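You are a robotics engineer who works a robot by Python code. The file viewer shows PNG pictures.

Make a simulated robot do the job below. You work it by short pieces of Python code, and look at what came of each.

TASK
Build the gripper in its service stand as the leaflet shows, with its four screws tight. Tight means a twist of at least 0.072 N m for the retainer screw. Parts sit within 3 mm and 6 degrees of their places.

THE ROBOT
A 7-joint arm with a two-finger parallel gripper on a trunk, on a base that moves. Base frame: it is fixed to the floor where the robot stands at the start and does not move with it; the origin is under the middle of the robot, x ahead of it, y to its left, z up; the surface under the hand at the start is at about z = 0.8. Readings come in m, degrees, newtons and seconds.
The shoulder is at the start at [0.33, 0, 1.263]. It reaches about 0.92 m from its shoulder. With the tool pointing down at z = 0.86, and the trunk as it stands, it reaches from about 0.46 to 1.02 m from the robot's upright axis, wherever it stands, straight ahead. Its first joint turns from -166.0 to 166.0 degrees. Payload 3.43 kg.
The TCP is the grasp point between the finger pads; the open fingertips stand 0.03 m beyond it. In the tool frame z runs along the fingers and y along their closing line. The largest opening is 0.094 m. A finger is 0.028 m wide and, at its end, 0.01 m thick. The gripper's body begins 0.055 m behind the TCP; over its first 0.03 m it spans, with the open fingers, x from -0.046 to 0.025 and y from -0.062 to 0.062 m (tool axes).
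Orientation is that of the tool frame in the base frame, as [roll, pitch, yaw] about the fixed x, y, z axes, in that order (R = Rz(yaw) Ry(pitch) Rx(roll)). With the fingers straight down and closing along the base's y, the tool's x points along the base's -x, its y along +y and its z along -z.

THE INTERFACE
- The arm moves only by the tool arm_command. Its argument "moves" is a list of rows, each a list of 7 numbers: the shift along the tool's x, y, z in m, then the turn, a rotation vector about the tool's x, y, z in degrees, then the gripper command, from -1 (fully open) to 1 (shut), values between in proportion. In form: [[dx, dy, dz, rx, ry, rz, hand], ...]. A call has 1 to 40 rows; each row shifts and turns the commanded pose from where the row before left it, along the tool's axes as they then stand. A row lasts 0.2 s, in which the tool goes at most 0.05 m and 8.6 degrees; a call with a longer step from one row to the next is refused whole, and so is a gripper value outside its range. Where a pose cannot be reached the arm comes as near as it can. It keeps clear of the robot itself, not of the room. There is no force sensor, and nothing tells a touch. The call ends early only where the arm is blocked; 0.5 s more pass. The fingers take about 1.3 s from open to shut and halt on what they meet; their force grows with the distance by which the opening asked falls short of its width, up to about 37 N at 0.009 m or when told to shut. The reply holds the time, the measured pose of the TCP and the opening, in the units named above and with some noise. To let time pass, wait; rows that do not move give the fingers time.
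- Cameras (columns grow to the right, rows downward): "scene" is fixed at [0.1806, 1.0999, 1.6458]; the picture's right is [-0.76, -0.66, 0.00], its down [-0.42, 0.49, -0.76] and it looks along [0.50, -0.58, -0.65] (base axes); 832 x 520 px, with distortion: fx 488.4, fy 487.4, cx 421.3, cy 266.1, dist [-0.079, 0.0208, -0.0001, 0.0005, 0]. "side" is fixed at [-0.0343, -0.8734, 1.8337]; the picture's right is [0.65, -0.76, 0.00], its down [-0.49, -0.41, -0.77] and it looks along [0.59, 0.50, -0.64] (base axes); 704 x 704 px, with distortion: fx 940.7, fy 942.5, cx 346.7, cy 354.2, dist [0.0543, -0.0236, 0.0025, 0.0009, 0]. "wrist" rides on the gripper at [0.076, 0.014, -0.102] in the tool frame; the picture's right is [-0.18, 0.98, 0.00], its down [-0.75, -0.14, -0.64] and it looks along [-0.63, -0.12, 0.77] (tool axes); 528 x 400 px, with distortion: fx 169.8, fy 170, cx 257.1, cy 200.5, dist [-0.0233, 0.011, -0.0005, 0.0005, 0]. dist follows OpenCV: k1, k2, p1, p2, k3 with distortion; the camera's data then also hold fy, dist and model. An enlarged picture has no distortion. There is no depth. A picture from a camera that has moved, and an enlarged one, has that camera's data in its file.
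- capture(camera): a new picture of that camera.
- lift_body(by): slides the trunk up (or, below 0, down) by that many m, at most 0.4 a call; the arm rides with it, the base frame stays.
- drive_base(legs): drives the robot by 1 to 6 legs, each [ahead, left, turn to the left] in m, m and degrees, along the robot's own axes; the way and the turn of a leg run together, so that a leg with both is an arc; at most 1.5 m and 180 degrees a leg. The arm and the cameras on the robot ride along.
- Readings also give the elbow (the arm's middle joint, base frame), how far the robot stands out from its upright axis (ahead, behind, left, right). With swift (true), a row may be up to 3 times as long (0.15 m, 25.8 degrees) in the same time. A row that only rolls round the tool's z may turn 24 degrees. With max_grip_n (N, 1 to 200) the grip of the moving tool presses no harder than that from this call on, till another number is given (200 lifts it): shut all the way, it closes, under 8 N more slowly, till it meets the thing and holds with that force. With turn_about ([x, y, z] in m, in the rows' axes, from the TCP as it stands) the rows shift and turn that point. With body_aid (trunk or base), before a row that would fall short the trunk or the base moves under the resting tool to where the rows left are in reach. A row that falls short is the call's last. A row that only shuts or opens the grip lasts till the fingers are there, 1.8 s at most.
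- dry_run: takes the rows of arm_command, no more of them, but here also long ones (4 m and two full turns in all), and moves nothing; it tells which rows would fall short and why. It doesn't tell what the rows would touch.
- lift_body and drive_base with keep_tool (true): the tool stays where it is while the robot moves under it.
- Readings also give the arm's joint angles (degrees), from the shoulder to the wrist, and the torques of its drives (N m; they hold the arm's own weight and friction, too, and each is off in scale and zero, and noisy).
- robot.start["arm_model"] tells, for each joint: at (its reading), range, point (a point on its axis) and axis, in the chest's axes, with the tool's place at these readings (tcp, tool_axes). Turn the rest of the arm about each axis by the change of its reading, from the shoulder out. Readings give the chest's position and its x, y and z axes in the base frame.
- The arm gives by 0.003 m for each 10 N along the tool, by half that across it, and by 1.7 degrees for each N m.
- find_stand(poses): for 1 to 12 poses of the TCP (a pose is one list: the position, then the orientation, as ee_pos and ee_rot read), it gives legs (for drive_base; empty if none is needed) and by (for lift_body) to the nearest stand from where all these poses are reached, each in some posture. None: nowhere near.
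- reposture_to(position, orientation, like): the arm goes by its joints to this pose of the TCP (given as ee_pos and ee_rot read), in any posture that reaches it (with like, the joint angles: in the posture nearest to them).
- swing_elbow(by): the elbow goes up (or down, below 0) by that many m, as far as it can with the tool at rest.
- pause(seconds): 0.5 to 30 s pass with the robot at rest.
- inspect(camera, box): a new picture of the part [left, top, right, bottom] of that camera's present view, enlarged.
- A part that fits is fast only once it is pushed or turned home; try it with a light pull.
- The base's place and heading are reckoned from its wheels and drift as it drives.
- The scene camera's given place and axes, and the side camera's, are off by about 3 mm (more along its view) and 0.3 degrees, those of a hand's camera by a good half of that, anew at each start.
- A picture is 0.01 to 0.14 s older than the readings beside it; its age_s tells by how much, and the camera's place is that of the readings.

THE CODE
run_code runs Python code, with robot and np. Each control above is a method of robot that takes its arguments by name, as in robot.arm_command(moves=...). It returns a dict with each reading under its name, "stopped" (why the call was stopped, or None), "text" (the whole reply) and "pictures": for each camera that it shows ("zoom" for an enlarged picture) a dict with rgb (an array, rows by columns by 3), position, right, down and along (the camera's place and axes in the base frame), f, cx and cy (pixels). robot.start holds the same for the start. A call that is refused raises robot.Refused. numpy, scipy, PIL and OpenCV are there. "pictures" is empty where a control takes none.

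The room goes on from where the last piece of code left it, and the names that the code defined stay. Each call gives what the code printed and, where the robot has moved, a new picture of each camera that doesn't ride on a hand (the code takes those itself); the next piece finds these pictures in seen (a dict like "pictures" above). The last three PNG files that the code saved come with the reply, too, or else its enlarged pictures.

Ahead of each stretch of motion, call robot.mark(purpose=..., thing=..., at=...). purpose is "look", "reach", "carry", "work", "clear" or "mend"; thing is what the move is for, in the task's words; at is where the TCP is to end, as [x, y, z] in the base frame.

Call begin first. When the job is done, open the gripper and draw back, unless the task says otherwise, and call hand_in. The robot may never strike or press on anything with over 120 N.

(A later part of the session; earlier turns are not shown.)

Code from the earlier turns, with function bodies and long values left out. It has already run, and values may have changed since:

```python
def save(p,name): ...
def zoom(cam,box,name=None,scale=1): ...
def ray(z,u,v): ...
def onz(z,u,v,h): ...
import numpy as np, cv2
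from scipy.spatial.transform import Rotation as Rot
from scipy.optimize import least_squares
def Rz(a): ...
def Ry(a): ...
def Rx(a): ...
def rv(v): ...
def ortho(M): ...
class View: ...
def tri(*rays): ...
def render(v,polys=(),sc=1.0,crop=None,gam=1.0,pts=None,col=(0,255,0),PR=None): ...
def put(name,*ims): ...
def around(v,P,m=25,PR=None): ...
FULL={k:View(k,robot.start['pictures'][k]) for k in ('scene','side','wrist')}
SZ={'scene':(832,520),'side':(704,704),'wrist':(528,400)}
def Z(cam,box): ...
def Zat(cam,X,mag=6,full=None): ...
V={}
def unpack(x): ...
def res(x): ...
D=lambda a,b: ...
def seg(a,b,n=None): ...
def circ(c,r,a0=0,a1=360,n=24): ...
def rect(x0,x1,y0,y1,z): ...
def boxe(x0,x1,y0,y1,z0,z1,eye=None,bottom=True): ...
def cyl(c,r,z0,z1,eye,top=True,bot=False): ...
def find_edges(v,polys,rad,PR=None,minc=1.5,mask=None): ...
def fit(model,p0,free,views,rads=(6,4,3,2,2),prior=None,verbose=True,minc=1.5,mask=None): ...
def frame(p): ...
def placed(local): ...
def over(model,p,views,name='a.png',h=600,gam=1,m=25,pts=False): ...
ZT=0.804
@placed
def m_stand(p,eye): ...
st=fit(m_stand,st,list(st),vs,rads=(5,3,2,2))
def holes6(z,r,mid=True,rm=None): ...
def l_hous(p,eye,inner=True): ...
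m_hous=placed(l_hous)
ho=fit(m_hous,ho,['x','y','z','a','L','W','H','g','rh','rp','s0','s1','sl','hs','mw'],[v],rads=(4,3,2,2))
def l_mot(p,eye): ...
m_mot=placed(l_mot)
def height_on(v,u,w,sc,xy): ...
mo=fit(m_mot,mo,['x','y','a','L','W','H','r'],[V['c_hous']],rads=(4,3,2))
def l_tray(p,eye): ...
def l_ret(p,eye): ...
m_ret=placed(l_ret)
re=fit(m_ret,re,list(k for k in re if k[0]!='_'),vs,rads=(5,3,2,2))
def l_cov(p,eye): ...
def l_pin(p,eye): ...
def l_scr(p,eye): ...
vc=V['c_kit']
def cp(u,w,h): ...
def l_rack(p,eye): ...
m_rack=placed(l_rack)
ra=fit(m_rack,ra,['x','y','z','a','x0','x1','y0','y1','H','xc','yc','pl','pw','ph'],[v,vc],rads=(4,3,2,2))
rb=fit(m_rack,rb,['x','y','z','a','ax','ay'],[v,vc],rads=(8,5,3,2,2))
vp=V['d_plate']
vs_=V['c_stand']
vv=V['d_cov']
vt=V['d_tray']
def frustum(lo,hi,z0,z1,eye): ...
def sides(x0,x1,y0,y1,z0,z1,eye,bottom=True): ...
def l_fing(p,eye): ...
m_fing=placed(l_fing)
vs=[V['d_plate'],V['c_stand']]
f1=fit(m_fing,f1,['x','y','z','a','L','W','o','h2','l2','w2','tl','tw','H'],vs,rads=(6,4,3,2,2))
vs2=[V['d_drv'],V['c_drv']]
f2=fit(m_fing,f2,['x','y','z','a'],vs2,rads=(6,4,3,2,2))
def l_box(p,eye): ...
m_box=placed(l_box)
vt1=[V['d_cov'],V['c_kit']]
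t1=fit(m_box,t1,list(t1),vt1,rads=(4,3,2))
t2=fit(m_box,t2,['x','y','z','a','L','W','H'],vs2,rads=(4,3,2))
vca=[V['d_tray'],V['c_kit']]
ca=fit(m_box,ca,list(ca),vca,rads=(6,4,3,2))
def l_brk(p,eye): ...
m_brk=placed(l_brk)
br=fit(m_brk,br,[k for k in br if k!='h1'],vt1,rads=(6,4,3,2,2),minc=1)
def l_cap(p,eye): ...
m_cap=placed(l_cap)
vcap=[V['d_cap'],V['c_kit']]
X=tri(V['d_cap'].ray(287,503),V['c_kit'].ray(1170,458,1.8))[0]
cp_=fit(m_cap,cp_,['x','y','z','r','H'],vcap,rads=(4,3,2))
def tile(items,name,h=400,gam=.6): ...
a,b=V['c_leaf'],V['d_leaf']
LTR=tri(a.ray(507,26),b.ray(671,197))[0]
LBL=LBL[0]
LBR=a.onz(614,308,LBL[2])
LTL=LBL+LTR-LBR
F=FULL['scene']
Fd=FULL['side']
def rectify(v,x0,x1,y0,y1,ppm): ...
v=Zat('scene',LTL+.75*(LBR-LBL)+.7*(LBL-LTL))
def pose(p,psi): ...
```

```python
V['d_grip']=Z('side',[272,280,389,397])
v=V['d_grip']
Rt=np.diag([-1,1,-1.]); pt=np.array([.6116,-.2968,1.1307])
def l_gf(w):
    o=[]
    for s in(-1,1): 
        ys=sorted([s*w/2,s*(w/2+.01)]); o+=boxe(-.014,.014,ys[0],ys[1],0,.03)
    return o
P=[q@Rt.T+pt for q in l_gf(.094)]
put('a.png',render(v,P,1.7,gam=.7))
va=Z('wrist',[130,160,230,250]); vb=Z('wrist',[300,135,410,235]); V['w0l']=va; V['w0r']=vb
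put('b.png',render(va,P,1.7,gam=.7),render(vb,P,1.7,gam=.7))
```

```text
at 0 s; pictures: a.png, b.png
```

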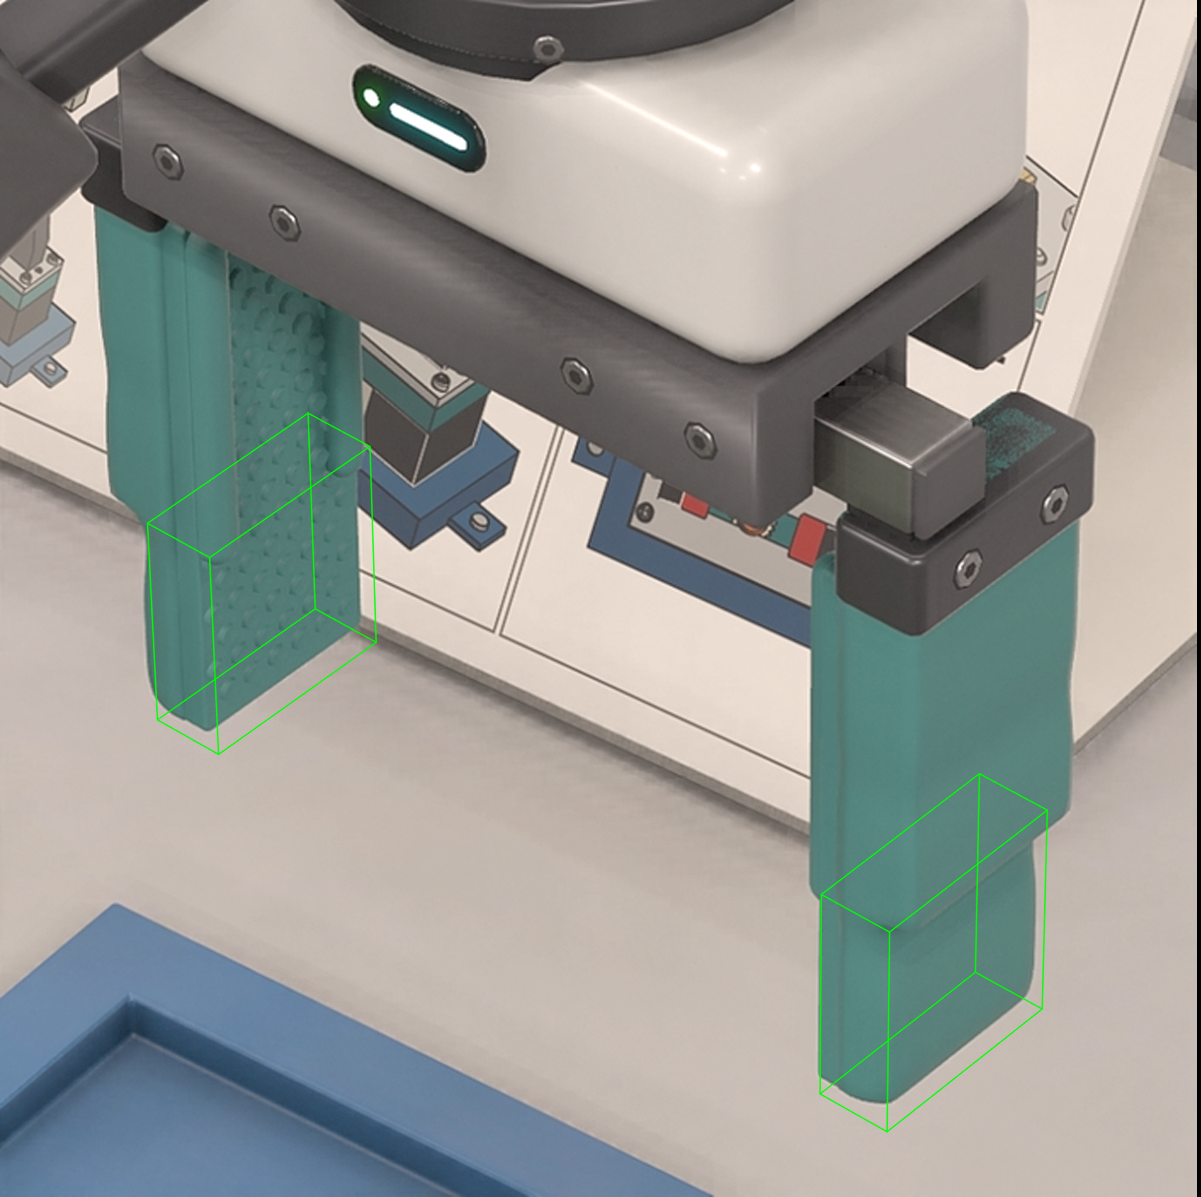

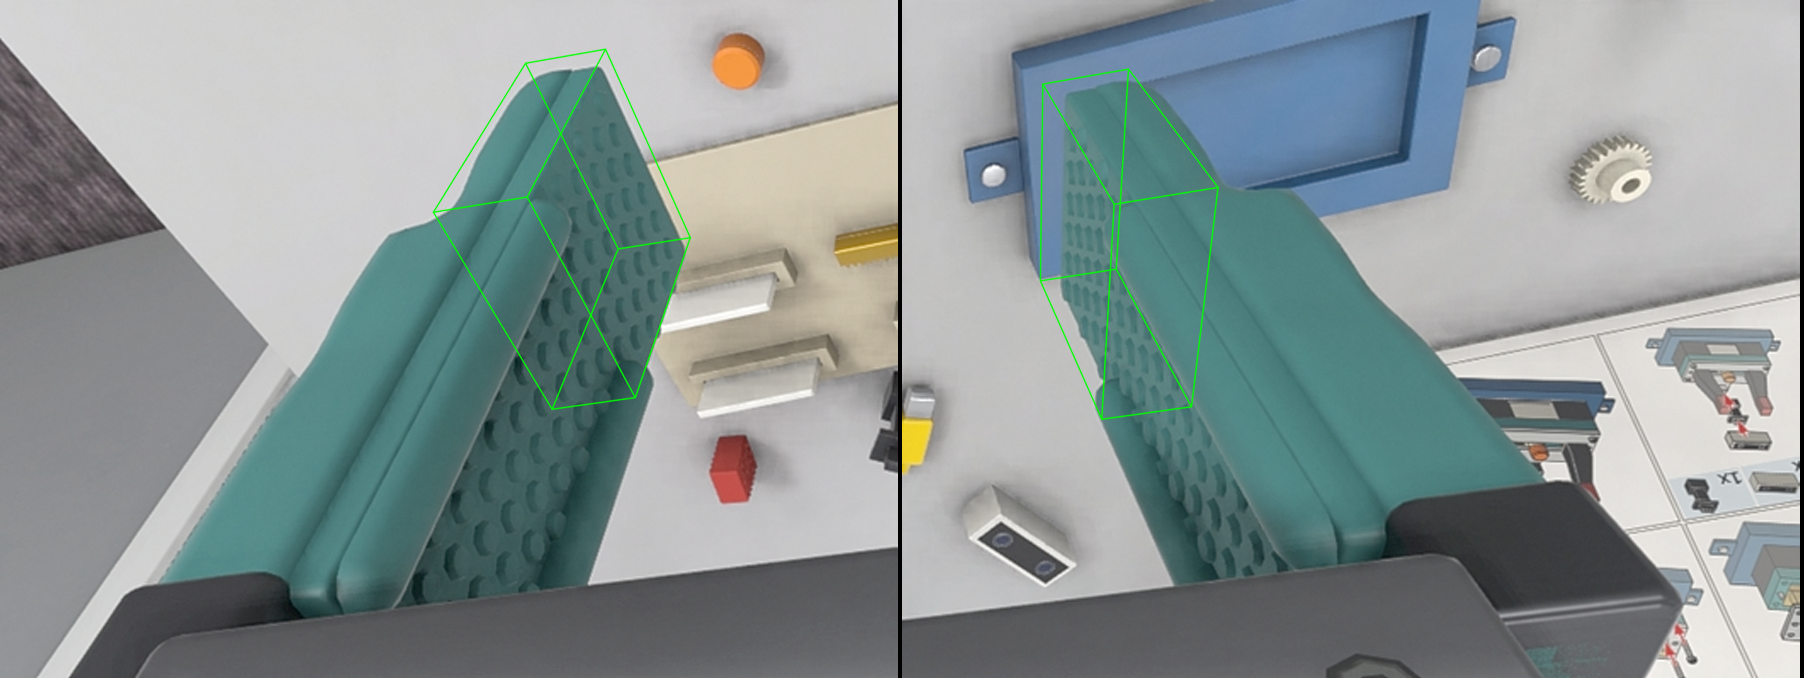

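```python
lib3=r'''
AM=robot.start['arm_model']; Q0=np.array(AM['at']); AX=np.array(AM['axis']); AX/=np.linalg.norm(AX,axis=1,keepdims=True); PP=np.array(AM['point']); LIM=np.array(AM['range'])
def fk(q):
    R=np.eye(3); t=np.zeros(3); pts=[]
    for i in range(7):
        pts.append(R@PP[i]+t)
        Ri=rv(AX[i]*np.radians(q[i]-Q0[i])); t=t+R@(PP[i]-Ri@PP[i]); R=R@Ri
    return R@np.array(AM['tcp'])+t, R@ortho(np.array(AM['tool_axes']).T), np.array(pts)
def ik(p,R,q0,w=.002):
    def r(q):
        a,B,_=fk(q); return np.r_[(a-p)*1000,np.degrees(Rot.from_matrix(B@R.T).as_rotvec())*5,(q-q0)*w]
    s=least_squares(r,np.clip(q0,LIM[:,0]+.1,LIM[:,1]-.1),bounds=(LIM[:,0],LIM[:,1])); return s.x,np.abs(s.fun[:6]).max()
def RT(psi): return Rz(psi)@np.diag([-1,1,-1.])
def psi_of(R): return np.degrees(np.arctan2(-R[1,0],-R[0,0]))
'''
open('lib3.py','w').write(lib3); exec(lib3)
for q4 in (2,8,12,16,20,30):
    q=Q0.copy(); q[3]=q4; print(q4,np.linalg.norm(fk(q)[2][5]).round(4),end='; ')
print()
for base,cz in (((.16,.41),1.263),((.16,.41),1.2),((.18,.41),1.16)):
    ch=np.array([base[0]+.33,base[1],cz]); q=Q0.copy()
    path=[(np.array([.77,.114,1.13-(1.263-cz)]),0),([.75,.5,1.0],47),([.698,.94,.93],94.2),([.698,.94,.84],94.2),([.757,-.065,.9],4.4),([.757,-.065,.85],4.4),([.7376,.872,.84],-4),([.76,-.108,.86],-85.6)]
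    pp,ps=path[0]
    for p,psi in path[1:]:
        for s in np.linspace(0,1,8)[1:]:
            q,e=ik(np.array(pp)*(1-s)+np.array(p)*s-ch,RT(ps*(1-s)+psi*s),q)
        pp,ps=p,psi
        print(base,cz,p,psi,q.round(0),round(e,2),(fk(q)[2][3]+ch).round(2))
```

```text
2 0.7029; 8 0.7017; 12 0.6998; 16 0.6971; 20 0.6935; 30 0.6809; 
(0.16, 0.41) 1.263 [0.75, 0.5, 1.0] 47 [-83.  89. 101. 134. -82. -83. -99.] 0.0 [0.57 0.77 1.25]
(0.16, 0.41) 1.263 [0.698, 0.94, 0.93] 94.2 [-106.   84.  103.   69.  -89.  -76.  -58.] 0.0 [0.42 0.77 1.22]
(0.16, 0.41) 1.263 [0.698, 0.94, 0.84] 94.2 [-103.   76.  106.   61.  -85.  -69.  -55.] 0.0 [0.44 0.77 1.16]
(0.16, 0.41) 1.263 [0.757, -0.065, 0.9] 4.4 [ 19.  64.  79.  75. -62. -93. -96.] 0.0 [0.8  0.26 1.11]
(0.16, 0.41) 1.263 [0.757, -0.065, 0.85] 4.4 [ 20.  61.  81.  71. -60. -88. -93.] 0.0 [0.78 0.26 1.09]
(0.16, 0.41) 1.263 [0.7376, 0.872, 0.84] -4 [-98.  86. 123.  74. -96. -58.  29.] 0.0 [0.47 0.78 1.22]
(0.16, 0.41) 1.263 [0.76, -0.108, 0.86] -85.6 [ 28.  69.  89.  59. -71. -81.  -3.] 0.0 [0.78 0.22 1.13]
(0.16, 0.41) 1.2 [0.75, 0.5, 1.0] 47 [-84.  89.  89. 135. -90. -92. -99.] 0.0 [0.57 0.77 1.2 ]
(0.16, 0.41) 1.2 [0.698, 0.94, 0.93] 94.2 [-108.   85.   93.   72.  -86.  -86.  -59.] 0.0 [0.41 0.77 1.16]
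(0.16, 0.41) 1.2 [0.698, 0.94, 0.84] 94.2 [-106.   77.   97.   67.  -81.  -79.  -57.] 0.0 [0.43 0.77 1.11]
(0.16, 0.41) 1.2 [0.757, -0.065, 0.9] 4.4 [ 19.  71.  79.  78. -69. -96. -99.] 0.0 [0.81 0.26 1.08]
(0.16, 0.41) 1.2 [0.757, -0.065, 0.85] 4.4 [ 19.  67.  82.  76. -66. -92. -97.] 0.0 [0.8  0.26 1.06]
(0.16, 0.41) 1.2 [0.7376, 0.872, 0.84] -4 [-102.   88.  113.   79.  -92.  -67.   27.] 0.0 [0.45 0.78 1.17]
(0.16, 0.41) 1.2 [0.76, -0.108, 0.86] -85.6 [ 26.  75.  88.  65. -75. -85.  -6.] 0.0 [0.79 0.22 1.1 ]
(0.18, 0.41) 1.16 [0.75, 0.5, 1.0] 47 [ -85.   89.   80.  138.  -96.  -97. -100.] 0.0 [0.58 0.78 1.16]
(0.18, 0.41) 1.16 [0.698, 0.94, 0.93] 94.2 [-110.   84.   86.   75.  -83.  -93.  -58.] 0.0 [0.42 0.77 1.12]
(0.18, 0.41) 1.16 [0.698, 0.94, 0.84] 94.2 [-110.   77.   90.   72.  -78.  -86.  -57.] 0.0 [0.42 0.76 1.08]
(0.18, 0.41) 1.16 [0.757, -0.065, 0.9] 4.4 [  20.   73.   77.   82.  -71. -100. -103.] 0.0 [0.83 0.25 1.06]
(0.18, 0.41) 1.16 [0.757, -0.065, 0.85] 4.4 [  20.   70.   80.   80.  -68.  -96. -101.] 0.0 [0.83 0.26 1.04]
(0.18, 0.41) 1.16 [0.7376, 0.872, 0.84] -4 [-107.   89.  107.   84.  -90.  -73.   27.] 0.0 [0.44 0.78 1.14]
(0.18, 0.41) 1.16 [0.76, -0.108, 0.86] -85.6 [ 26.  77.  87.  69. -77. -89. -10.] 0.0 [0.82 0.22 1.08]
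at 0 s; pictures: none, as the robot has not moved
```

```python
lib4=r'''
LOG=[]
def RP(c): return rv(np.radians([c[4],c[5],0]))@RT(c[3])
def toP(p,R,near=0):
    z=R[:,2]; ax=np.cross([0,0,-1.],z); s=np.linalg.norm(ax); t=ax/s*np.arctan2(s,-z[2]) if s>1e-12 else np.zeros(3)
    psi=psi_of(rv(t).T@R); psi=(psi-near+180)%360-180+near
    return np.r_[p,psi,np.degrees(t[:2])]
def G(w): return float(np.clip(1-w/.047,-1,1))
class St: pass
B=St()
def note(r,tag=''):
    B.r=r; B.read=toP(np.array(r['ee_pos']),Rot.from_euler('xyz',r['ee_rot'],degrees=True).as_matrix(),B.cmd[3])
    w=r['pictures'].get('wrist') or robot.capture(camera='wrist')['pictures']['wrist']
    B.wfull=View('wrist',w)
    LOG.append(dict(tag=tag,t=r['time'],cmd=B.cmd.copy(),read=B.read.copy(),q=np.array(r['joint angles']),tq=np.array(r['joint torques']),w=r['width'],cam=(B.wfull.p0,B.wfull.R0),chest=np.array(r['chest position']),base=r['robot x, y, heading']))
    return r
def rep():
    r=B.r; d=B.read-B.cmd
    print(f"t={r['time']} stop={r['stopped']} cmd={B.cmd.round(4)} read-cmd={(d[:3]*1000).round(1)}mm {d[3:].round(2)}deg w={r['width']*1000:.1f}\n   q={r['joint angles']} tq={r['joint torques']} elbow={r['elbow']} chest={r['chest position']}")
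def P6(x,y,z,psi,tx=0,ty=0): return np.array([x,y,z,psi,tx,ty],float)
def plan(wps,win=2.0,start=None,g0=None):
    """wps: (pose6, speed in m per row, [gripper at its end], [deg per row]); corners are rounded"""
    c=(B.cmd if start is None else start).copy(); g=B.g if g0 is None else g0
    K=[np.r_[c,g]]; T=[0.]
    for w in wps:
        p=np.asarray(w[0],float); v=w[1]; gg=w[2] if len(w)>2 and w[2] is not None else K[-1][6]; om=w[3] if len(w)>3 else 7.5
        d=max(np.linalg.norm(p[:3]-K[-1][:3])/v,np.linalg.norm(p[3:]-K[-1][3:6])/om,1e-3)
        K.append(np.r_[p,gg]); T.append(T[-1]+d)
    K=np.array(K); T=np.array(T); n=int(np.ceil(T[-1]+win-1e-6)); T=T*(n-win)/T[-1]
    out=[]
    for i in range(1,n+1):
        ts=i-np.linspace(0,win,41) if win>0 else np.array([float(i)])
        out.append([np.interp(ts,T,K[:,j]).mean() for j in range(7)])
    out=np.array(out); out[-1]=K[-1]
    return out
def torows(S,start=None):
    c=(B.cmd if start is None else start); rows=[]
    for s in S:
        R=RP(c); d=R.T@(s[:3]-c[:3]); w=np.degrees(Rot.from_matrix(R.T@RP(s)).as_rotvec())
        rows.append([*map(float,np.round(d,7)),*map(float,np.round(w,5)),float(np.clip(s[6],-1,1))]); c=s
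    return rows
def run(S,tag='',check=True,quiet=False,**kw):
    for i in range(0,len(S),40):
        s=S[i:i+40]; rows=torows(s)
        if check:
            t=robot.dry_run(moves=rows)['text']
            if 'every row is in reach' not in t: raise RuntimeError(t)
        r=robot.arm_command(moves=rows,**kw); B.cmd=s[-1][:6].copy(); B.g=s[-1][6]; note(r,tag)
        if r['stopped']: print('STOPPED',r['text']); rep(); raise RuntimeError('stopped')
    if not quiet: rep()
    return r
def go(wps,tag='',win=2.0,**kw): return run(plan(wps,win),tag,**kw)
def grip(g,tag='grip',**kw): return run(np.array([np.r_[B.cmd,g]]),tag,check=False,**kw)
'''
open('lib4.py','w').write(lib4); exec(lib4)
B.cmd=P6(.6116,-.2968,1.1307,0); B.g=-1.; note(robot.start,'start'); rep()
robot.mark(purpose='reach',thing='housing',at=[.698,.940,.84])
r=robot.drive_base(legs=[[.12,.41,0]]); print(r['text'])
B.cmd[:2]+=[.12,.41]; note(r,'drive'); rep(); print(B.wfull.p0)
```

```text
t=0.0 stop=None cmd=[ 0.6116 -0.2968  1.1307  0.      0.      0.    ] read-cmd=[ 0.6  0.6 -1.6]mm [0.  0.  0.1]deg w=94.1
   q=[-9.0, 96.8, 84.2, 109.0, -98.4, -93.2, -100.6] tq=[-0.13, 22.72, -7.66, -0.68, -1.33, 0.33, 0.05] elbow=[0.6984, 0.0177, 1.3129] chest=[0.33, 0.0003, 1.2633]
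time: 2.7
ee_pos: [0.7312, 0.1054, 1.1291]
ee_rot: [180.0, -0.1, -179.9]
width: 0.0941
joint angles: [-9.0, 96.8, 84.2, 109.0, -98.4, -93.2, -100.6]
joint torques: [-0.28, 23.56, -8.1, -1.12, -1.33, 0.31, 0.07]
elbow: [0.8159, 0.422, 1.3114]
trunk travel left (down, up): [-0.458, 0.152]
robot x, y, heading: [0.118, 0.3978, 0.2]
stands out: [0.77, 0.45, 0.308, 0.359]
chest position: [0.4488, 0.4016, 1.2629]
chest axes: [[1.0, 0.0024, -0.0002], [-0.0024, 1.0, 0.0], [0.0002, 0.0, 1.0]]
t=2.7 stop=None cmd=[0.7316 0.1132 1.1307 0.     0.     0.    ] read-cmd=[-0.4 -7.8 -1.6]mm [ 0.1 -0.   0.1]deg w=94.1
   q=[-9.0, 96.8, 84.2, 109.0, -98.4, -93.2, -100.6] tq=[-0.28, 23.56, -8.1, -1.12, -1.33, 0.31, 0.07] elbow=[0.8159, 0.422, 1.3114] chest=[0.4488, 0.4016, 1.2629]
[0.6553 0.1211 1.2314]
at 3 s; pictures: scene, side
```

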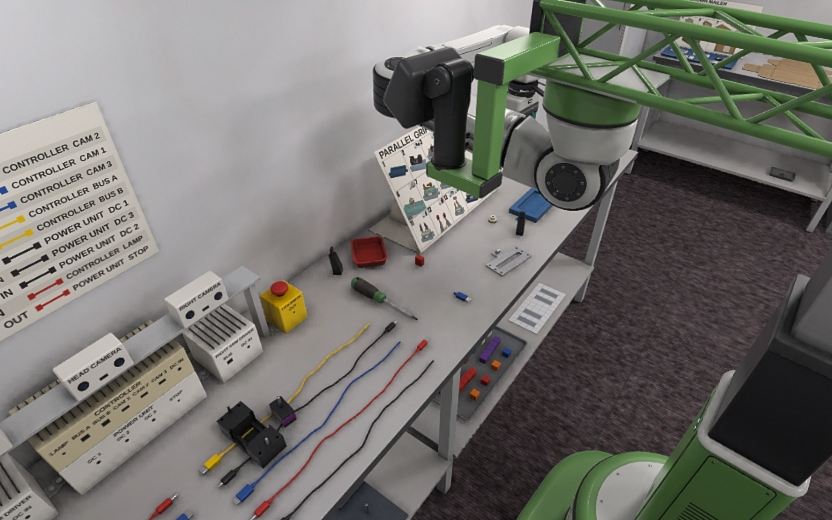

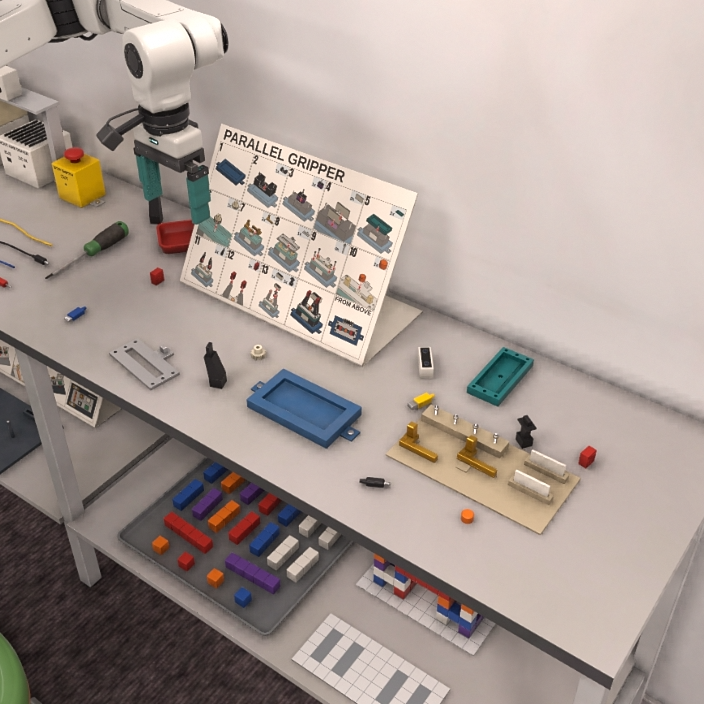

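```python
def leafpart(x0,x1,y0,y1,ppm):
    c=LTL+(x0+x1)/2*(LBR-LBL)+(y0+y1)/2*(LBL-LTL)
    q=FULL['side'].proj(np.array([LTL+a*(LBR-LBL)+b*(LBL-LTL) for a in(x0,x1) for b in(y0,y1)]))
    v=Z('side',[*q.min(0),*q.max(0)]); return rectify(v,x0,x1,y0,y1,ppm)
put('a.png',leafpart(.2,.6,.12,.7,4800),leafpart(.6,.99,.12,.7,4800))
put('b.png',leafpart(.02,.6,.68,.99,4400),leafpart(.6,.99,.68,.99,4400))
```

```text
at 3 s; pictures: a.png, b.png
```

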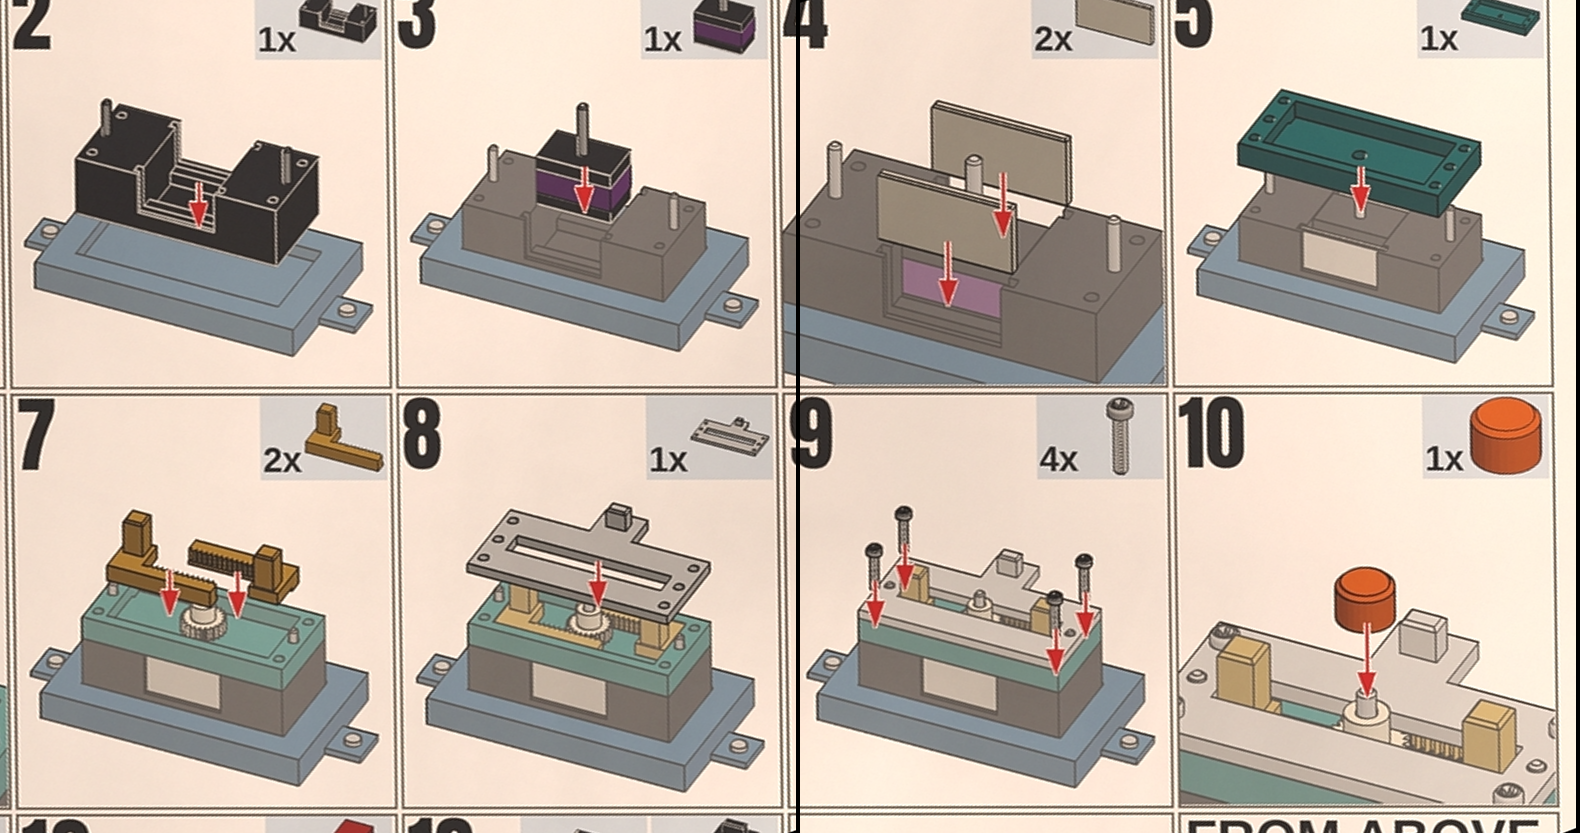

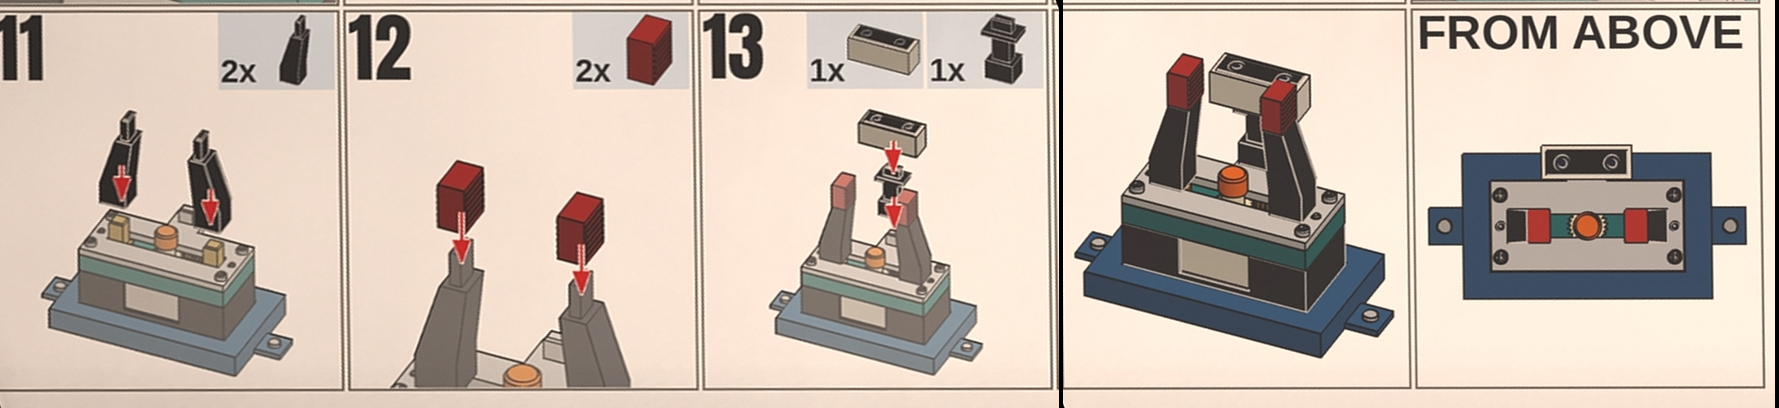

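```python
lib5=r'''
HE_R=ortho(np.array([[-.1834,.983,0],[-.7537,-.1408,-.6419],[-.631,-.1175,.7668]]).T); HE_p=np.array([.076,.0142,-.102])
def cam_of(c): R=RP(c); return c[:3]+R@HE_p, R@HE_R
def tool_of(p,R,near): Rt=R@HE_R.T; return toP(p-Rt@HE_p,Rt,near)
def hand_boxes(w):
    o=[(-.046,.026,-.058,.058,-.11,-.054)]
    for s in(-1,1):
        for (a,b,z0,z1,h) in((-.0005,.0105,0,.0305,.0145),(-.003,.0165,-.06,.002,.0152)):
            y=sorted([s*(w/2+a),s*(w/2+b)]); o.append((-h,h,y[0],y[1],z0,z1))
    return o
def hand_mask(v,c,w,PR=None,grow=4,extra=()):
    m=np.zeros(v.rgb.shape[:2],np.uint8); R=RP(c); p,Rc=PR if PR is not None else v.PR()
    bx=hand_boxes(w)
    if v.cam!='wrist': bx=bx+[(-.046,.046,-.05,.05,-.26,-.09),(.0,.105,-.012,.04,-.15,-.085)]
    for b in list(bx)+list(extra):
        X=np.array([[x,y,z] for x in b[:2] for y in b[2:4] for z in b[4:]])@R.T+c[:3]
        if v.cam=='wrist' and b[4]<-.1: X=np.array([[x,y,z] for x in b[:2] for y in b[2:4] for z in (-.085,b[5])])@R.T+c[:3]
        Y=(X-p)@Rc; q=np.stack([v.f*Y[:,0]/np.maximum(Y[:,2],.003)+v.cx,v.fy*Y[:,1]/np.maximum(Y[:,2],.003)+v.cy],1)
        cv2.fillConvexPoly(m,cv2.convexHull(np.clip(q,-2e4,2e4).astype(np.int32)),1)
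    return cv2.dilate(m,np.ones((2*grow+1,2*grow+1),np.uint8))>0
def usemask(v,F):
    m=getattr(v,'m',None)
    if m is None: return np.ones(len(F),bool)
    H,W=m.shape; return ~m[np.clip(F[:,1].round().astype(int),0,H-1),np.clip(F[:,0].round().astype(int),0,W-1)]
def WZ(P,c=None,m=8,maxmag=6):
    """enlarged hand-camera picture round the world points P"""
    c=B.est if c is None else c; PR=cam_of(c); fv=B.wfull
    q=fv.proj(np.vstack(P),PR=PR); lo=q.min(0)-m; hi=q.max(0)+m; ce=(lo+hi)/2
    s=min(1,max((hi-lo)[0]/528,(hi-lo)[1]/400,1/maxmag)); h=np.array([264,200])*s; ce=np.clip(ce,h,np.array([528,400])-h)
    v=Z('wrist',[*(ce-h),*(ce+h)]); v.pose=PR; v.m=hand_mask(v,c,B.r['width']); return v
def FZ(cam,P,m=6):
    fv=FULL[cam]; q=fv.proj(np.vstack(P)); lo=q.min(0)-m; hi=q.max(0)+m; ce=(lo+hi)/2; S=np.array(SZ[cam])
    s=min(1,max(*((hi-lo)/S),1/6)); h=S/2*s; ce=np.clip(ce,h,S-h)
    v=Z(cam,[*(ce-h),*(ce+h)]); v.m=hand_mask(v,B.est,B.r['width']); return v
class Eye:
    def __init__(s,p): s.p=p
    def PR(s): return s.p,None
def locate(pairs,c0,rads=(10,6,4,3,2,2),sig=(5,5,5,1,1,1),verbose=True):
    """pairs: (wrist view, model, params); returns the tool's pose in the map"""
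    c=c0.copy(); U=np.array([1e-3]*3+[1]*3); sig=np.array(sig,float)
    for rad in rads:
        PR=cam_of(c); Ps=[]; E=[]
        for v,m,p in pairs:
            v.pose=PR; P=m(p,v); Ps.append(np.vstack(P)); E.append(find_edges(v,P,rad,mask=usemask))
        def r(x):
            PR=cam_of(c+x*U)
            return np.concatenate([((v.proj(P[i],PR=PR)-F)*N).sum(1)*np.minimum(1,g/8)**.5 for (v,_,_),P,(i,F,N,g) in zip(pairs,Ps,E)]+[(c+x*U-c0)/U/sig])
        s=least_squares(r,np.zeros(6),loss='cauchy',f_scale=max(.6,rad/3),max_nfev=20); c=c+s.x*U
    for v,_,_ in pairs: v.pose=cam_of(c)
    sd=np.sqrt(np.diag(np.linalg.inv(s.jac.T@s.jac)))
    if verbose: print('tool',c.round(4),'minus start',((c-c0)/U).round(2),'sd',sd.round(2),'n',[len(e[0]) for e in E],'med %.2f'%np.median(np.abs(s.fun)))
    return c
def wlook(items,c=None,**kw):
    c=B.est if c is None else c; e=Eye(cam_of(c)[0])
    return [(WZ(m(p,e),c,**kw),m,p) for m,p in items]
def showp(pairs,name='a.png',h=420,gam=.65,m=14):
    tile([(mm,p,v) for v,mm,p in pairs],name,h,gam)
def camread(): return tool_of(B.wfull.p0,B.wfull.R0,B.cmd[3])
'''
open('lib5.py','w').write(lib5); exec(lib5)
B.cmd[:2]=[.7312,.1054]; B.est=camread()+P6(0,0,.004,0); print(camread())
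prs=wlook([(m_stand,st),(m_ret,re),(m_fing,f1),(m_box,t2),(m_fing,f2)])
c=locate(prs,B.est,rads=(25,15,8,4,3,2),sig=(10,10,5,1,1,1)); showp(prs)
put('b.png',render(B.wfull,[],2))
```

```text
[ 0.7312  0.1069  1.1293  0.023  -0.0376  0.0703]
tool [ 0.7326  0.1127  1.1311  0.2095 -0.0471  0.0148] minus start [ 1.44  5.88 -2.24  0.19 -0.01 -0.06] sd [0.25 0.15 0.1  0.01 0.02 0.04] n [150, 269, 155, 89, 138] med 0.28
at 3 s; pictures: a.png, b.png
```

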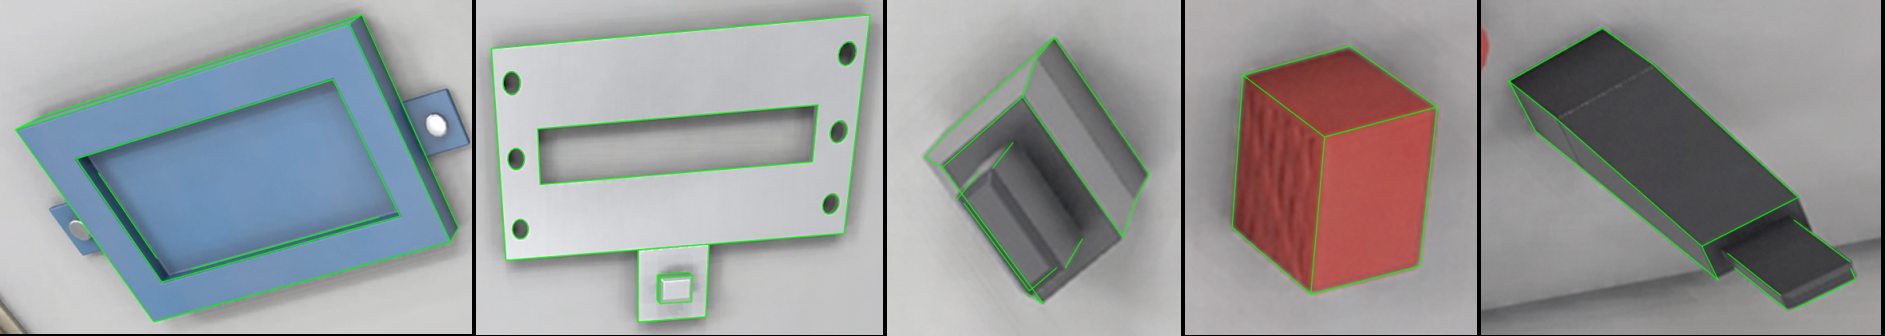

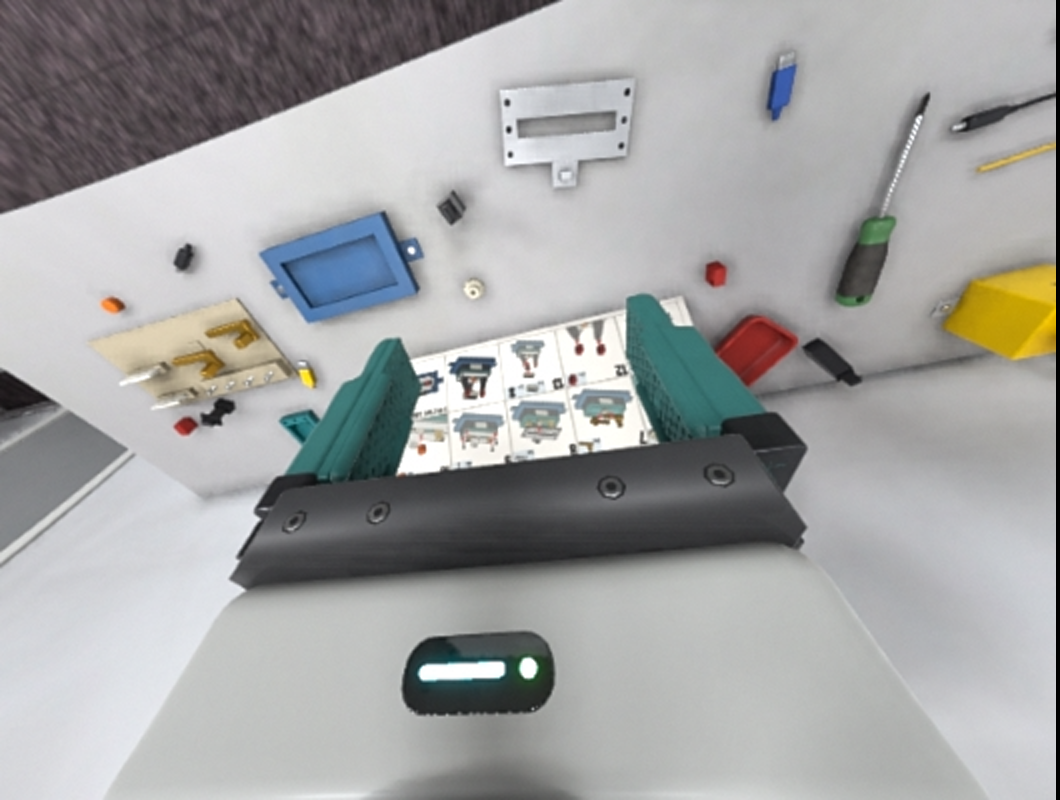

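```python
B.est=c.copy(); CAL=[dict(loc=c.copy(),cam=camread(),read=B.read.copy(),cmd=B.cmd.copy())]
def fingers(c,w,tipz=.03):
    o=[]
    for s in(-1,1):
        ys=sorted([s*w/2,s*(w/2+.01)]); o+=boxe(-.014,.014,ys[0],ys[1],0,tipz)
    return [q@RP(c).T+c[:3] for q in o]
P=fingers(c,.094)
vs1=FZ('side',P+[c[:3]+[[0,0,.08]]]); V['d_grip1']=vs1
put('a.png',render(vs1,[],1.7,gam=.7))
wl=WZ(P[:12]); wr=WZ(P[12:]); wb=Z('wrist',[130,215,380,280]); wb.pose=cam_of(c)
put('b.png',render(wl,[],1.7,gam=.6),render(wr,[],1.7,gam=.6))
put('c.png',render(wb,[],3,crop=(0,130,528,270),gam=.6))
```

```text
at 3 s; pictures: a.png, b.png, c.png
```

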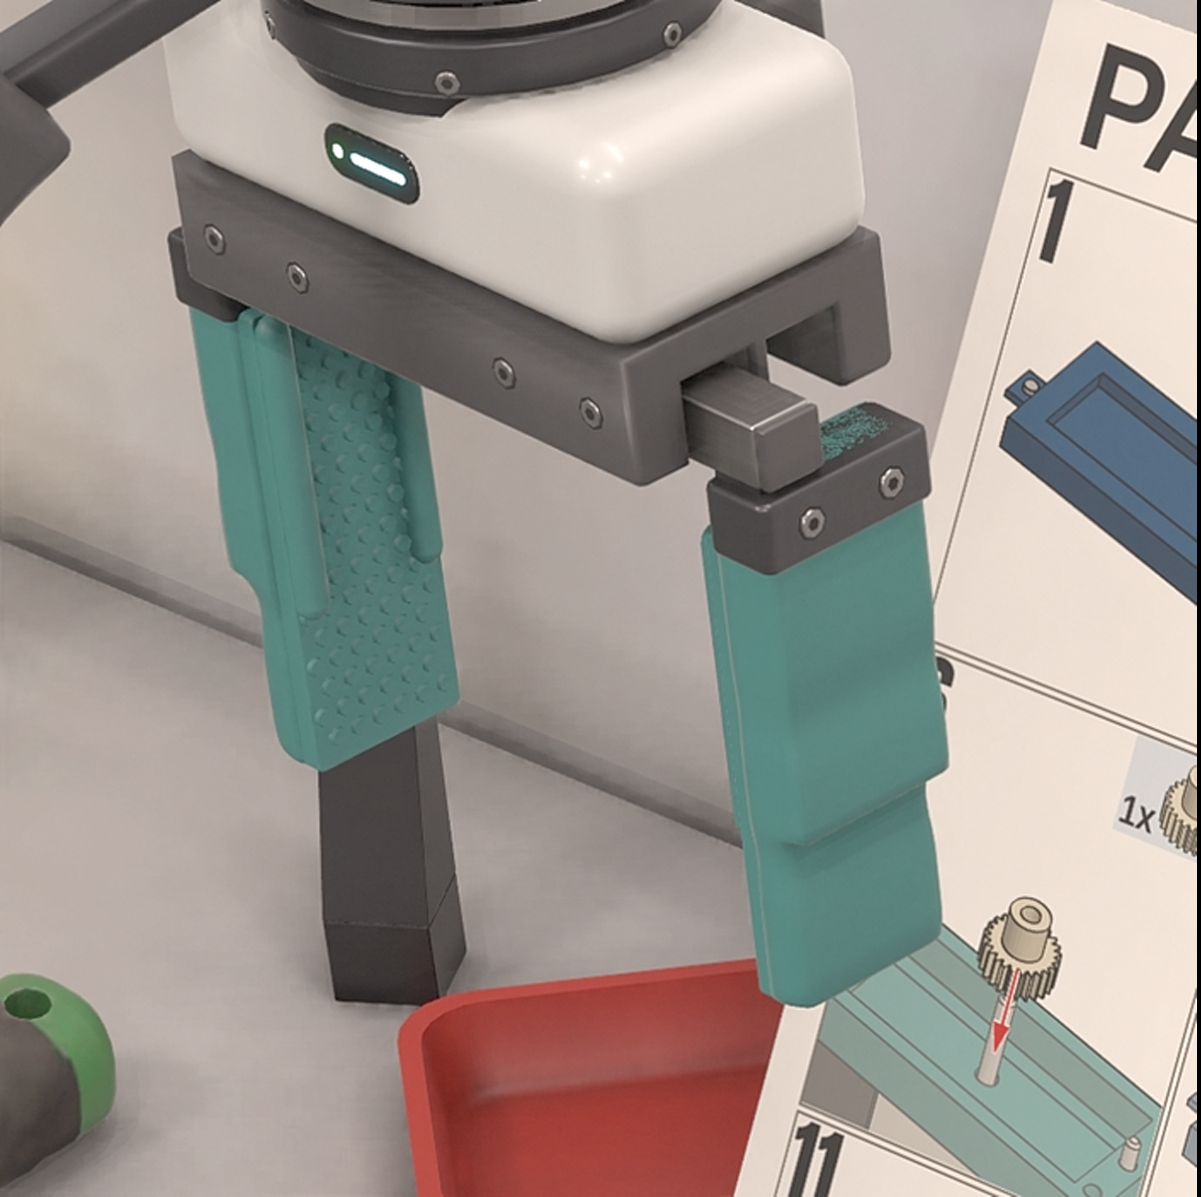

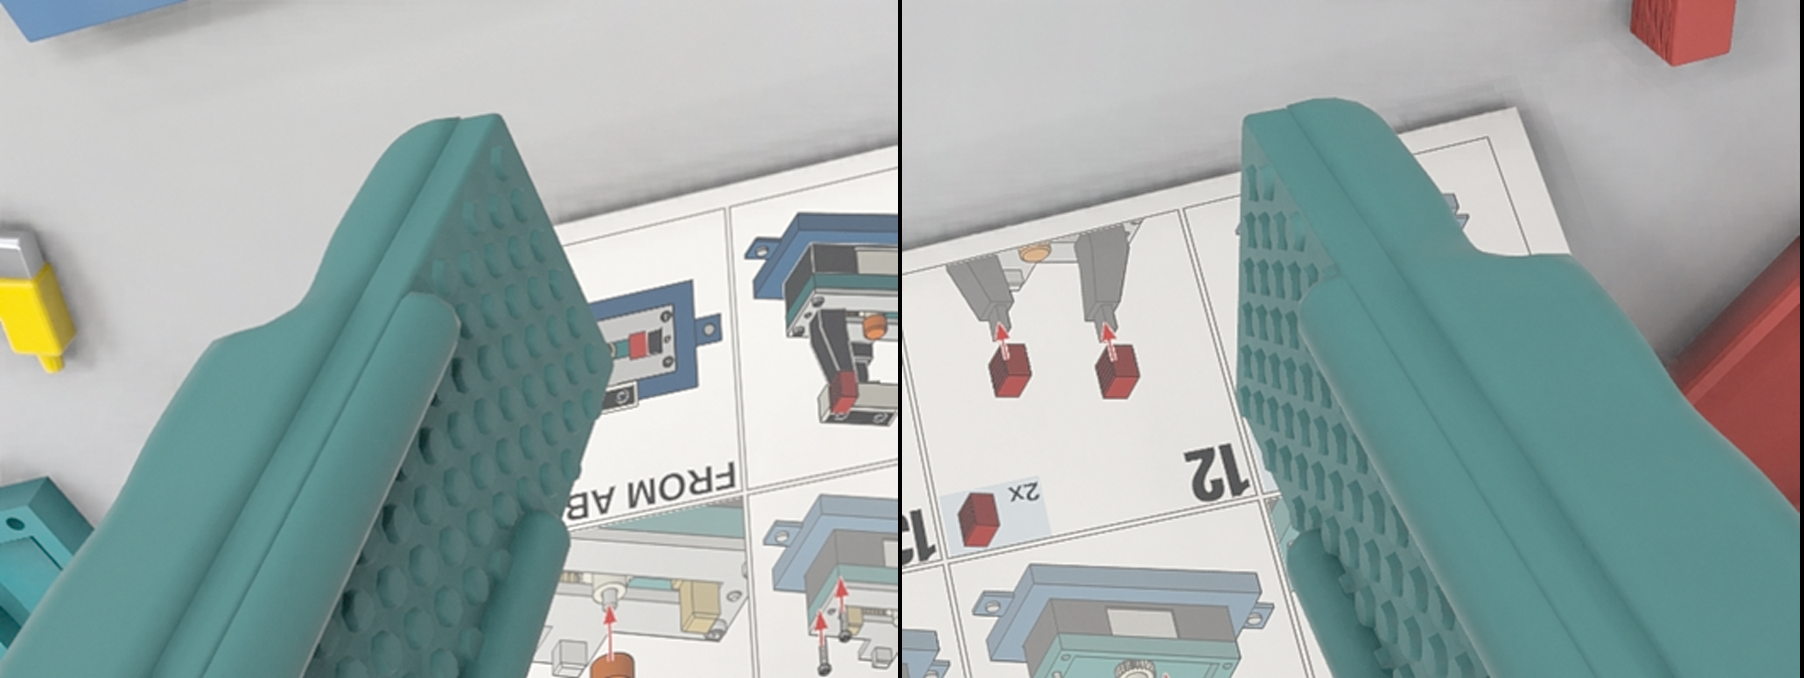

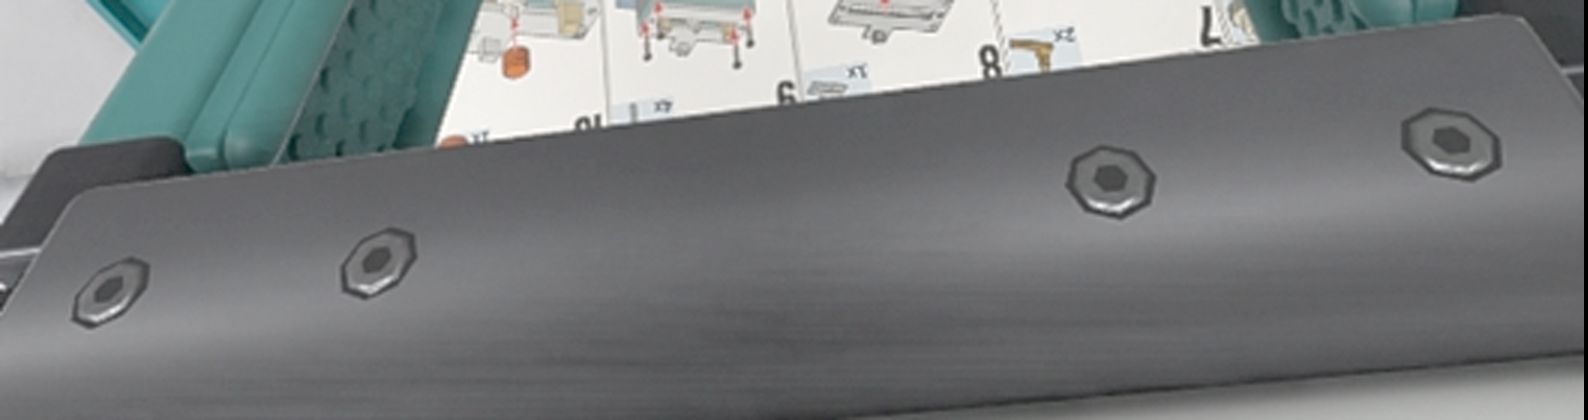

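```python
Rt=RP(c); intool=lambda X:((X-c[:3])@Rt*1000).round(2)
for a,b in (((214,239),(1451,141)),((297,277),(1110,179)),((503,373),(376,260)),((590,413),(110,290))):
    X,e=tri(vs1.ray(*a,1.7),wb.ray(b[0],b[1]+390,3)); print('screw',intool(X),np.round(np.array(e)*2000,2))
for a,(vv,b) in (((324,772),(wr,(342,115))),((460,701),(wr,(337,392))),((759,993),(wl,(498,113)))):
    X,e=tri(vs1.ray(*a,1.7),vv.ray(*b,1.7)); print('tip',intool(X),np.round(np.array(e)*2000,2))
def onplane(v,u,w,sc,ax,val):
    o,d=v.ray(u,w,sc); o=(o-c[:3])@Rt; d=d@Rt; return ((o+d*(val-o[ax])/d[ax])*1000).round(2)
for zz in (.028,.029,.030):
    print(zz,onplane(wr,342,115,1.7,2,zz),onplane(wr,337,392,1.7,2,zz),onplane(wl,498,113,1.7,2,zz),onplane(wl,613,366,1.7,2,zz))
```

```text
screw [ 23.69  40.11 -65.55] [0.17 0.17]
screw [ 24.05  21.78 -65.9 ] [0.09 0.09]
screw [ 24.41 -21.96 -66.16] [0.14 0.14]
screw [ 24.35 -39.75 -66.18] [0.15 0.15]
tip [13.23 48.25 28.71] [0.75 0.75]
tip [-13.75  48.56  28.71] [0.66 0.66]
tip [ 13.72 -47.98  28.03] [0.41 0.41]
0.028 [13.94 48.19 28.  ] [-12.87  48.42  28.  ] [ 13.52 -48.07  28.  ] [-14.22 -48.11  28.  ]
0.029 [13.46 48.45 29.  ] [-13.56  48.69  29.  ] [ 13.03 -48.55  29.  ] [-14.92 -48.59  29.  ]
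0.03 [12.99 48.71 30.  ] [-14.24  48.95  30.  ] [ 12.55 -49.03  30.  ] [-15.61 -49.07  30.  ]
at 3 s; pictures: none, as the robot has not moved
```

```python
TIP=.0287
B.cmd=c.copy(); B.est=c.copy()
def est_update():
    """tool pose in the map, as the commands predict it"""
    B.est=B.cmd.copy()
Rh,th=frame(ho); gp=th+Rh@[-.0427,0,0]
robot.mark(purpose='reach',thing='housing',at=[float(gp[0]),float(gp[1]),.847])
go([(P6(.77,.45,1.08,38),.045,G(.08)),(P6(gp[0]+.004,.90,.97,90),.045,G(.056)),(P6(gp[0],gp[1],.905,94.24),.025)],'to housing',win=2.5)
est_update(); print(camread())
prs=wlook([(m_hous,ho),(m_mot,mo)])
c=locate(prs,B.est,rads=(30,18,10,5,3,2),sig=(8,8,4,1,.5,.5)); showp(prs,h=650)
```

```text
t=8.9 stop=None cmd=[ 0.6989  0.9396  0.905  94.24    0.      0.    ] read-cmd=[-1.3 -7.6 -0.5]mm [-0.14  0.01 -0.2 ]deg w=57.0
   q=[-100.4, 72.4, 87.4, 62.8, -73.2, -84.1, -56.6] tq=[0.26, 30.31, -7.26, 3.37, -1.37, 0.23, 0.13] elbow=[0.4179, 0.7542, 1.1526] chest=[0.449, 0.4019, 1.2652]
[ 0.6983  0.9325  0.9041 93.9346 -0.0081 -0.2594]
tool [ 0.6965  0.9378  0.9055 94.0984  0.0394 -0.0138] minus start [-2.37 -1.78  0.46 -0.14  0.04 -0.01] sd [0.11 0.11 0.13 0.03 0.07 0.09] n [260, 106] med 0.39
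at 9 s; pictures: scene, side, a.png
```

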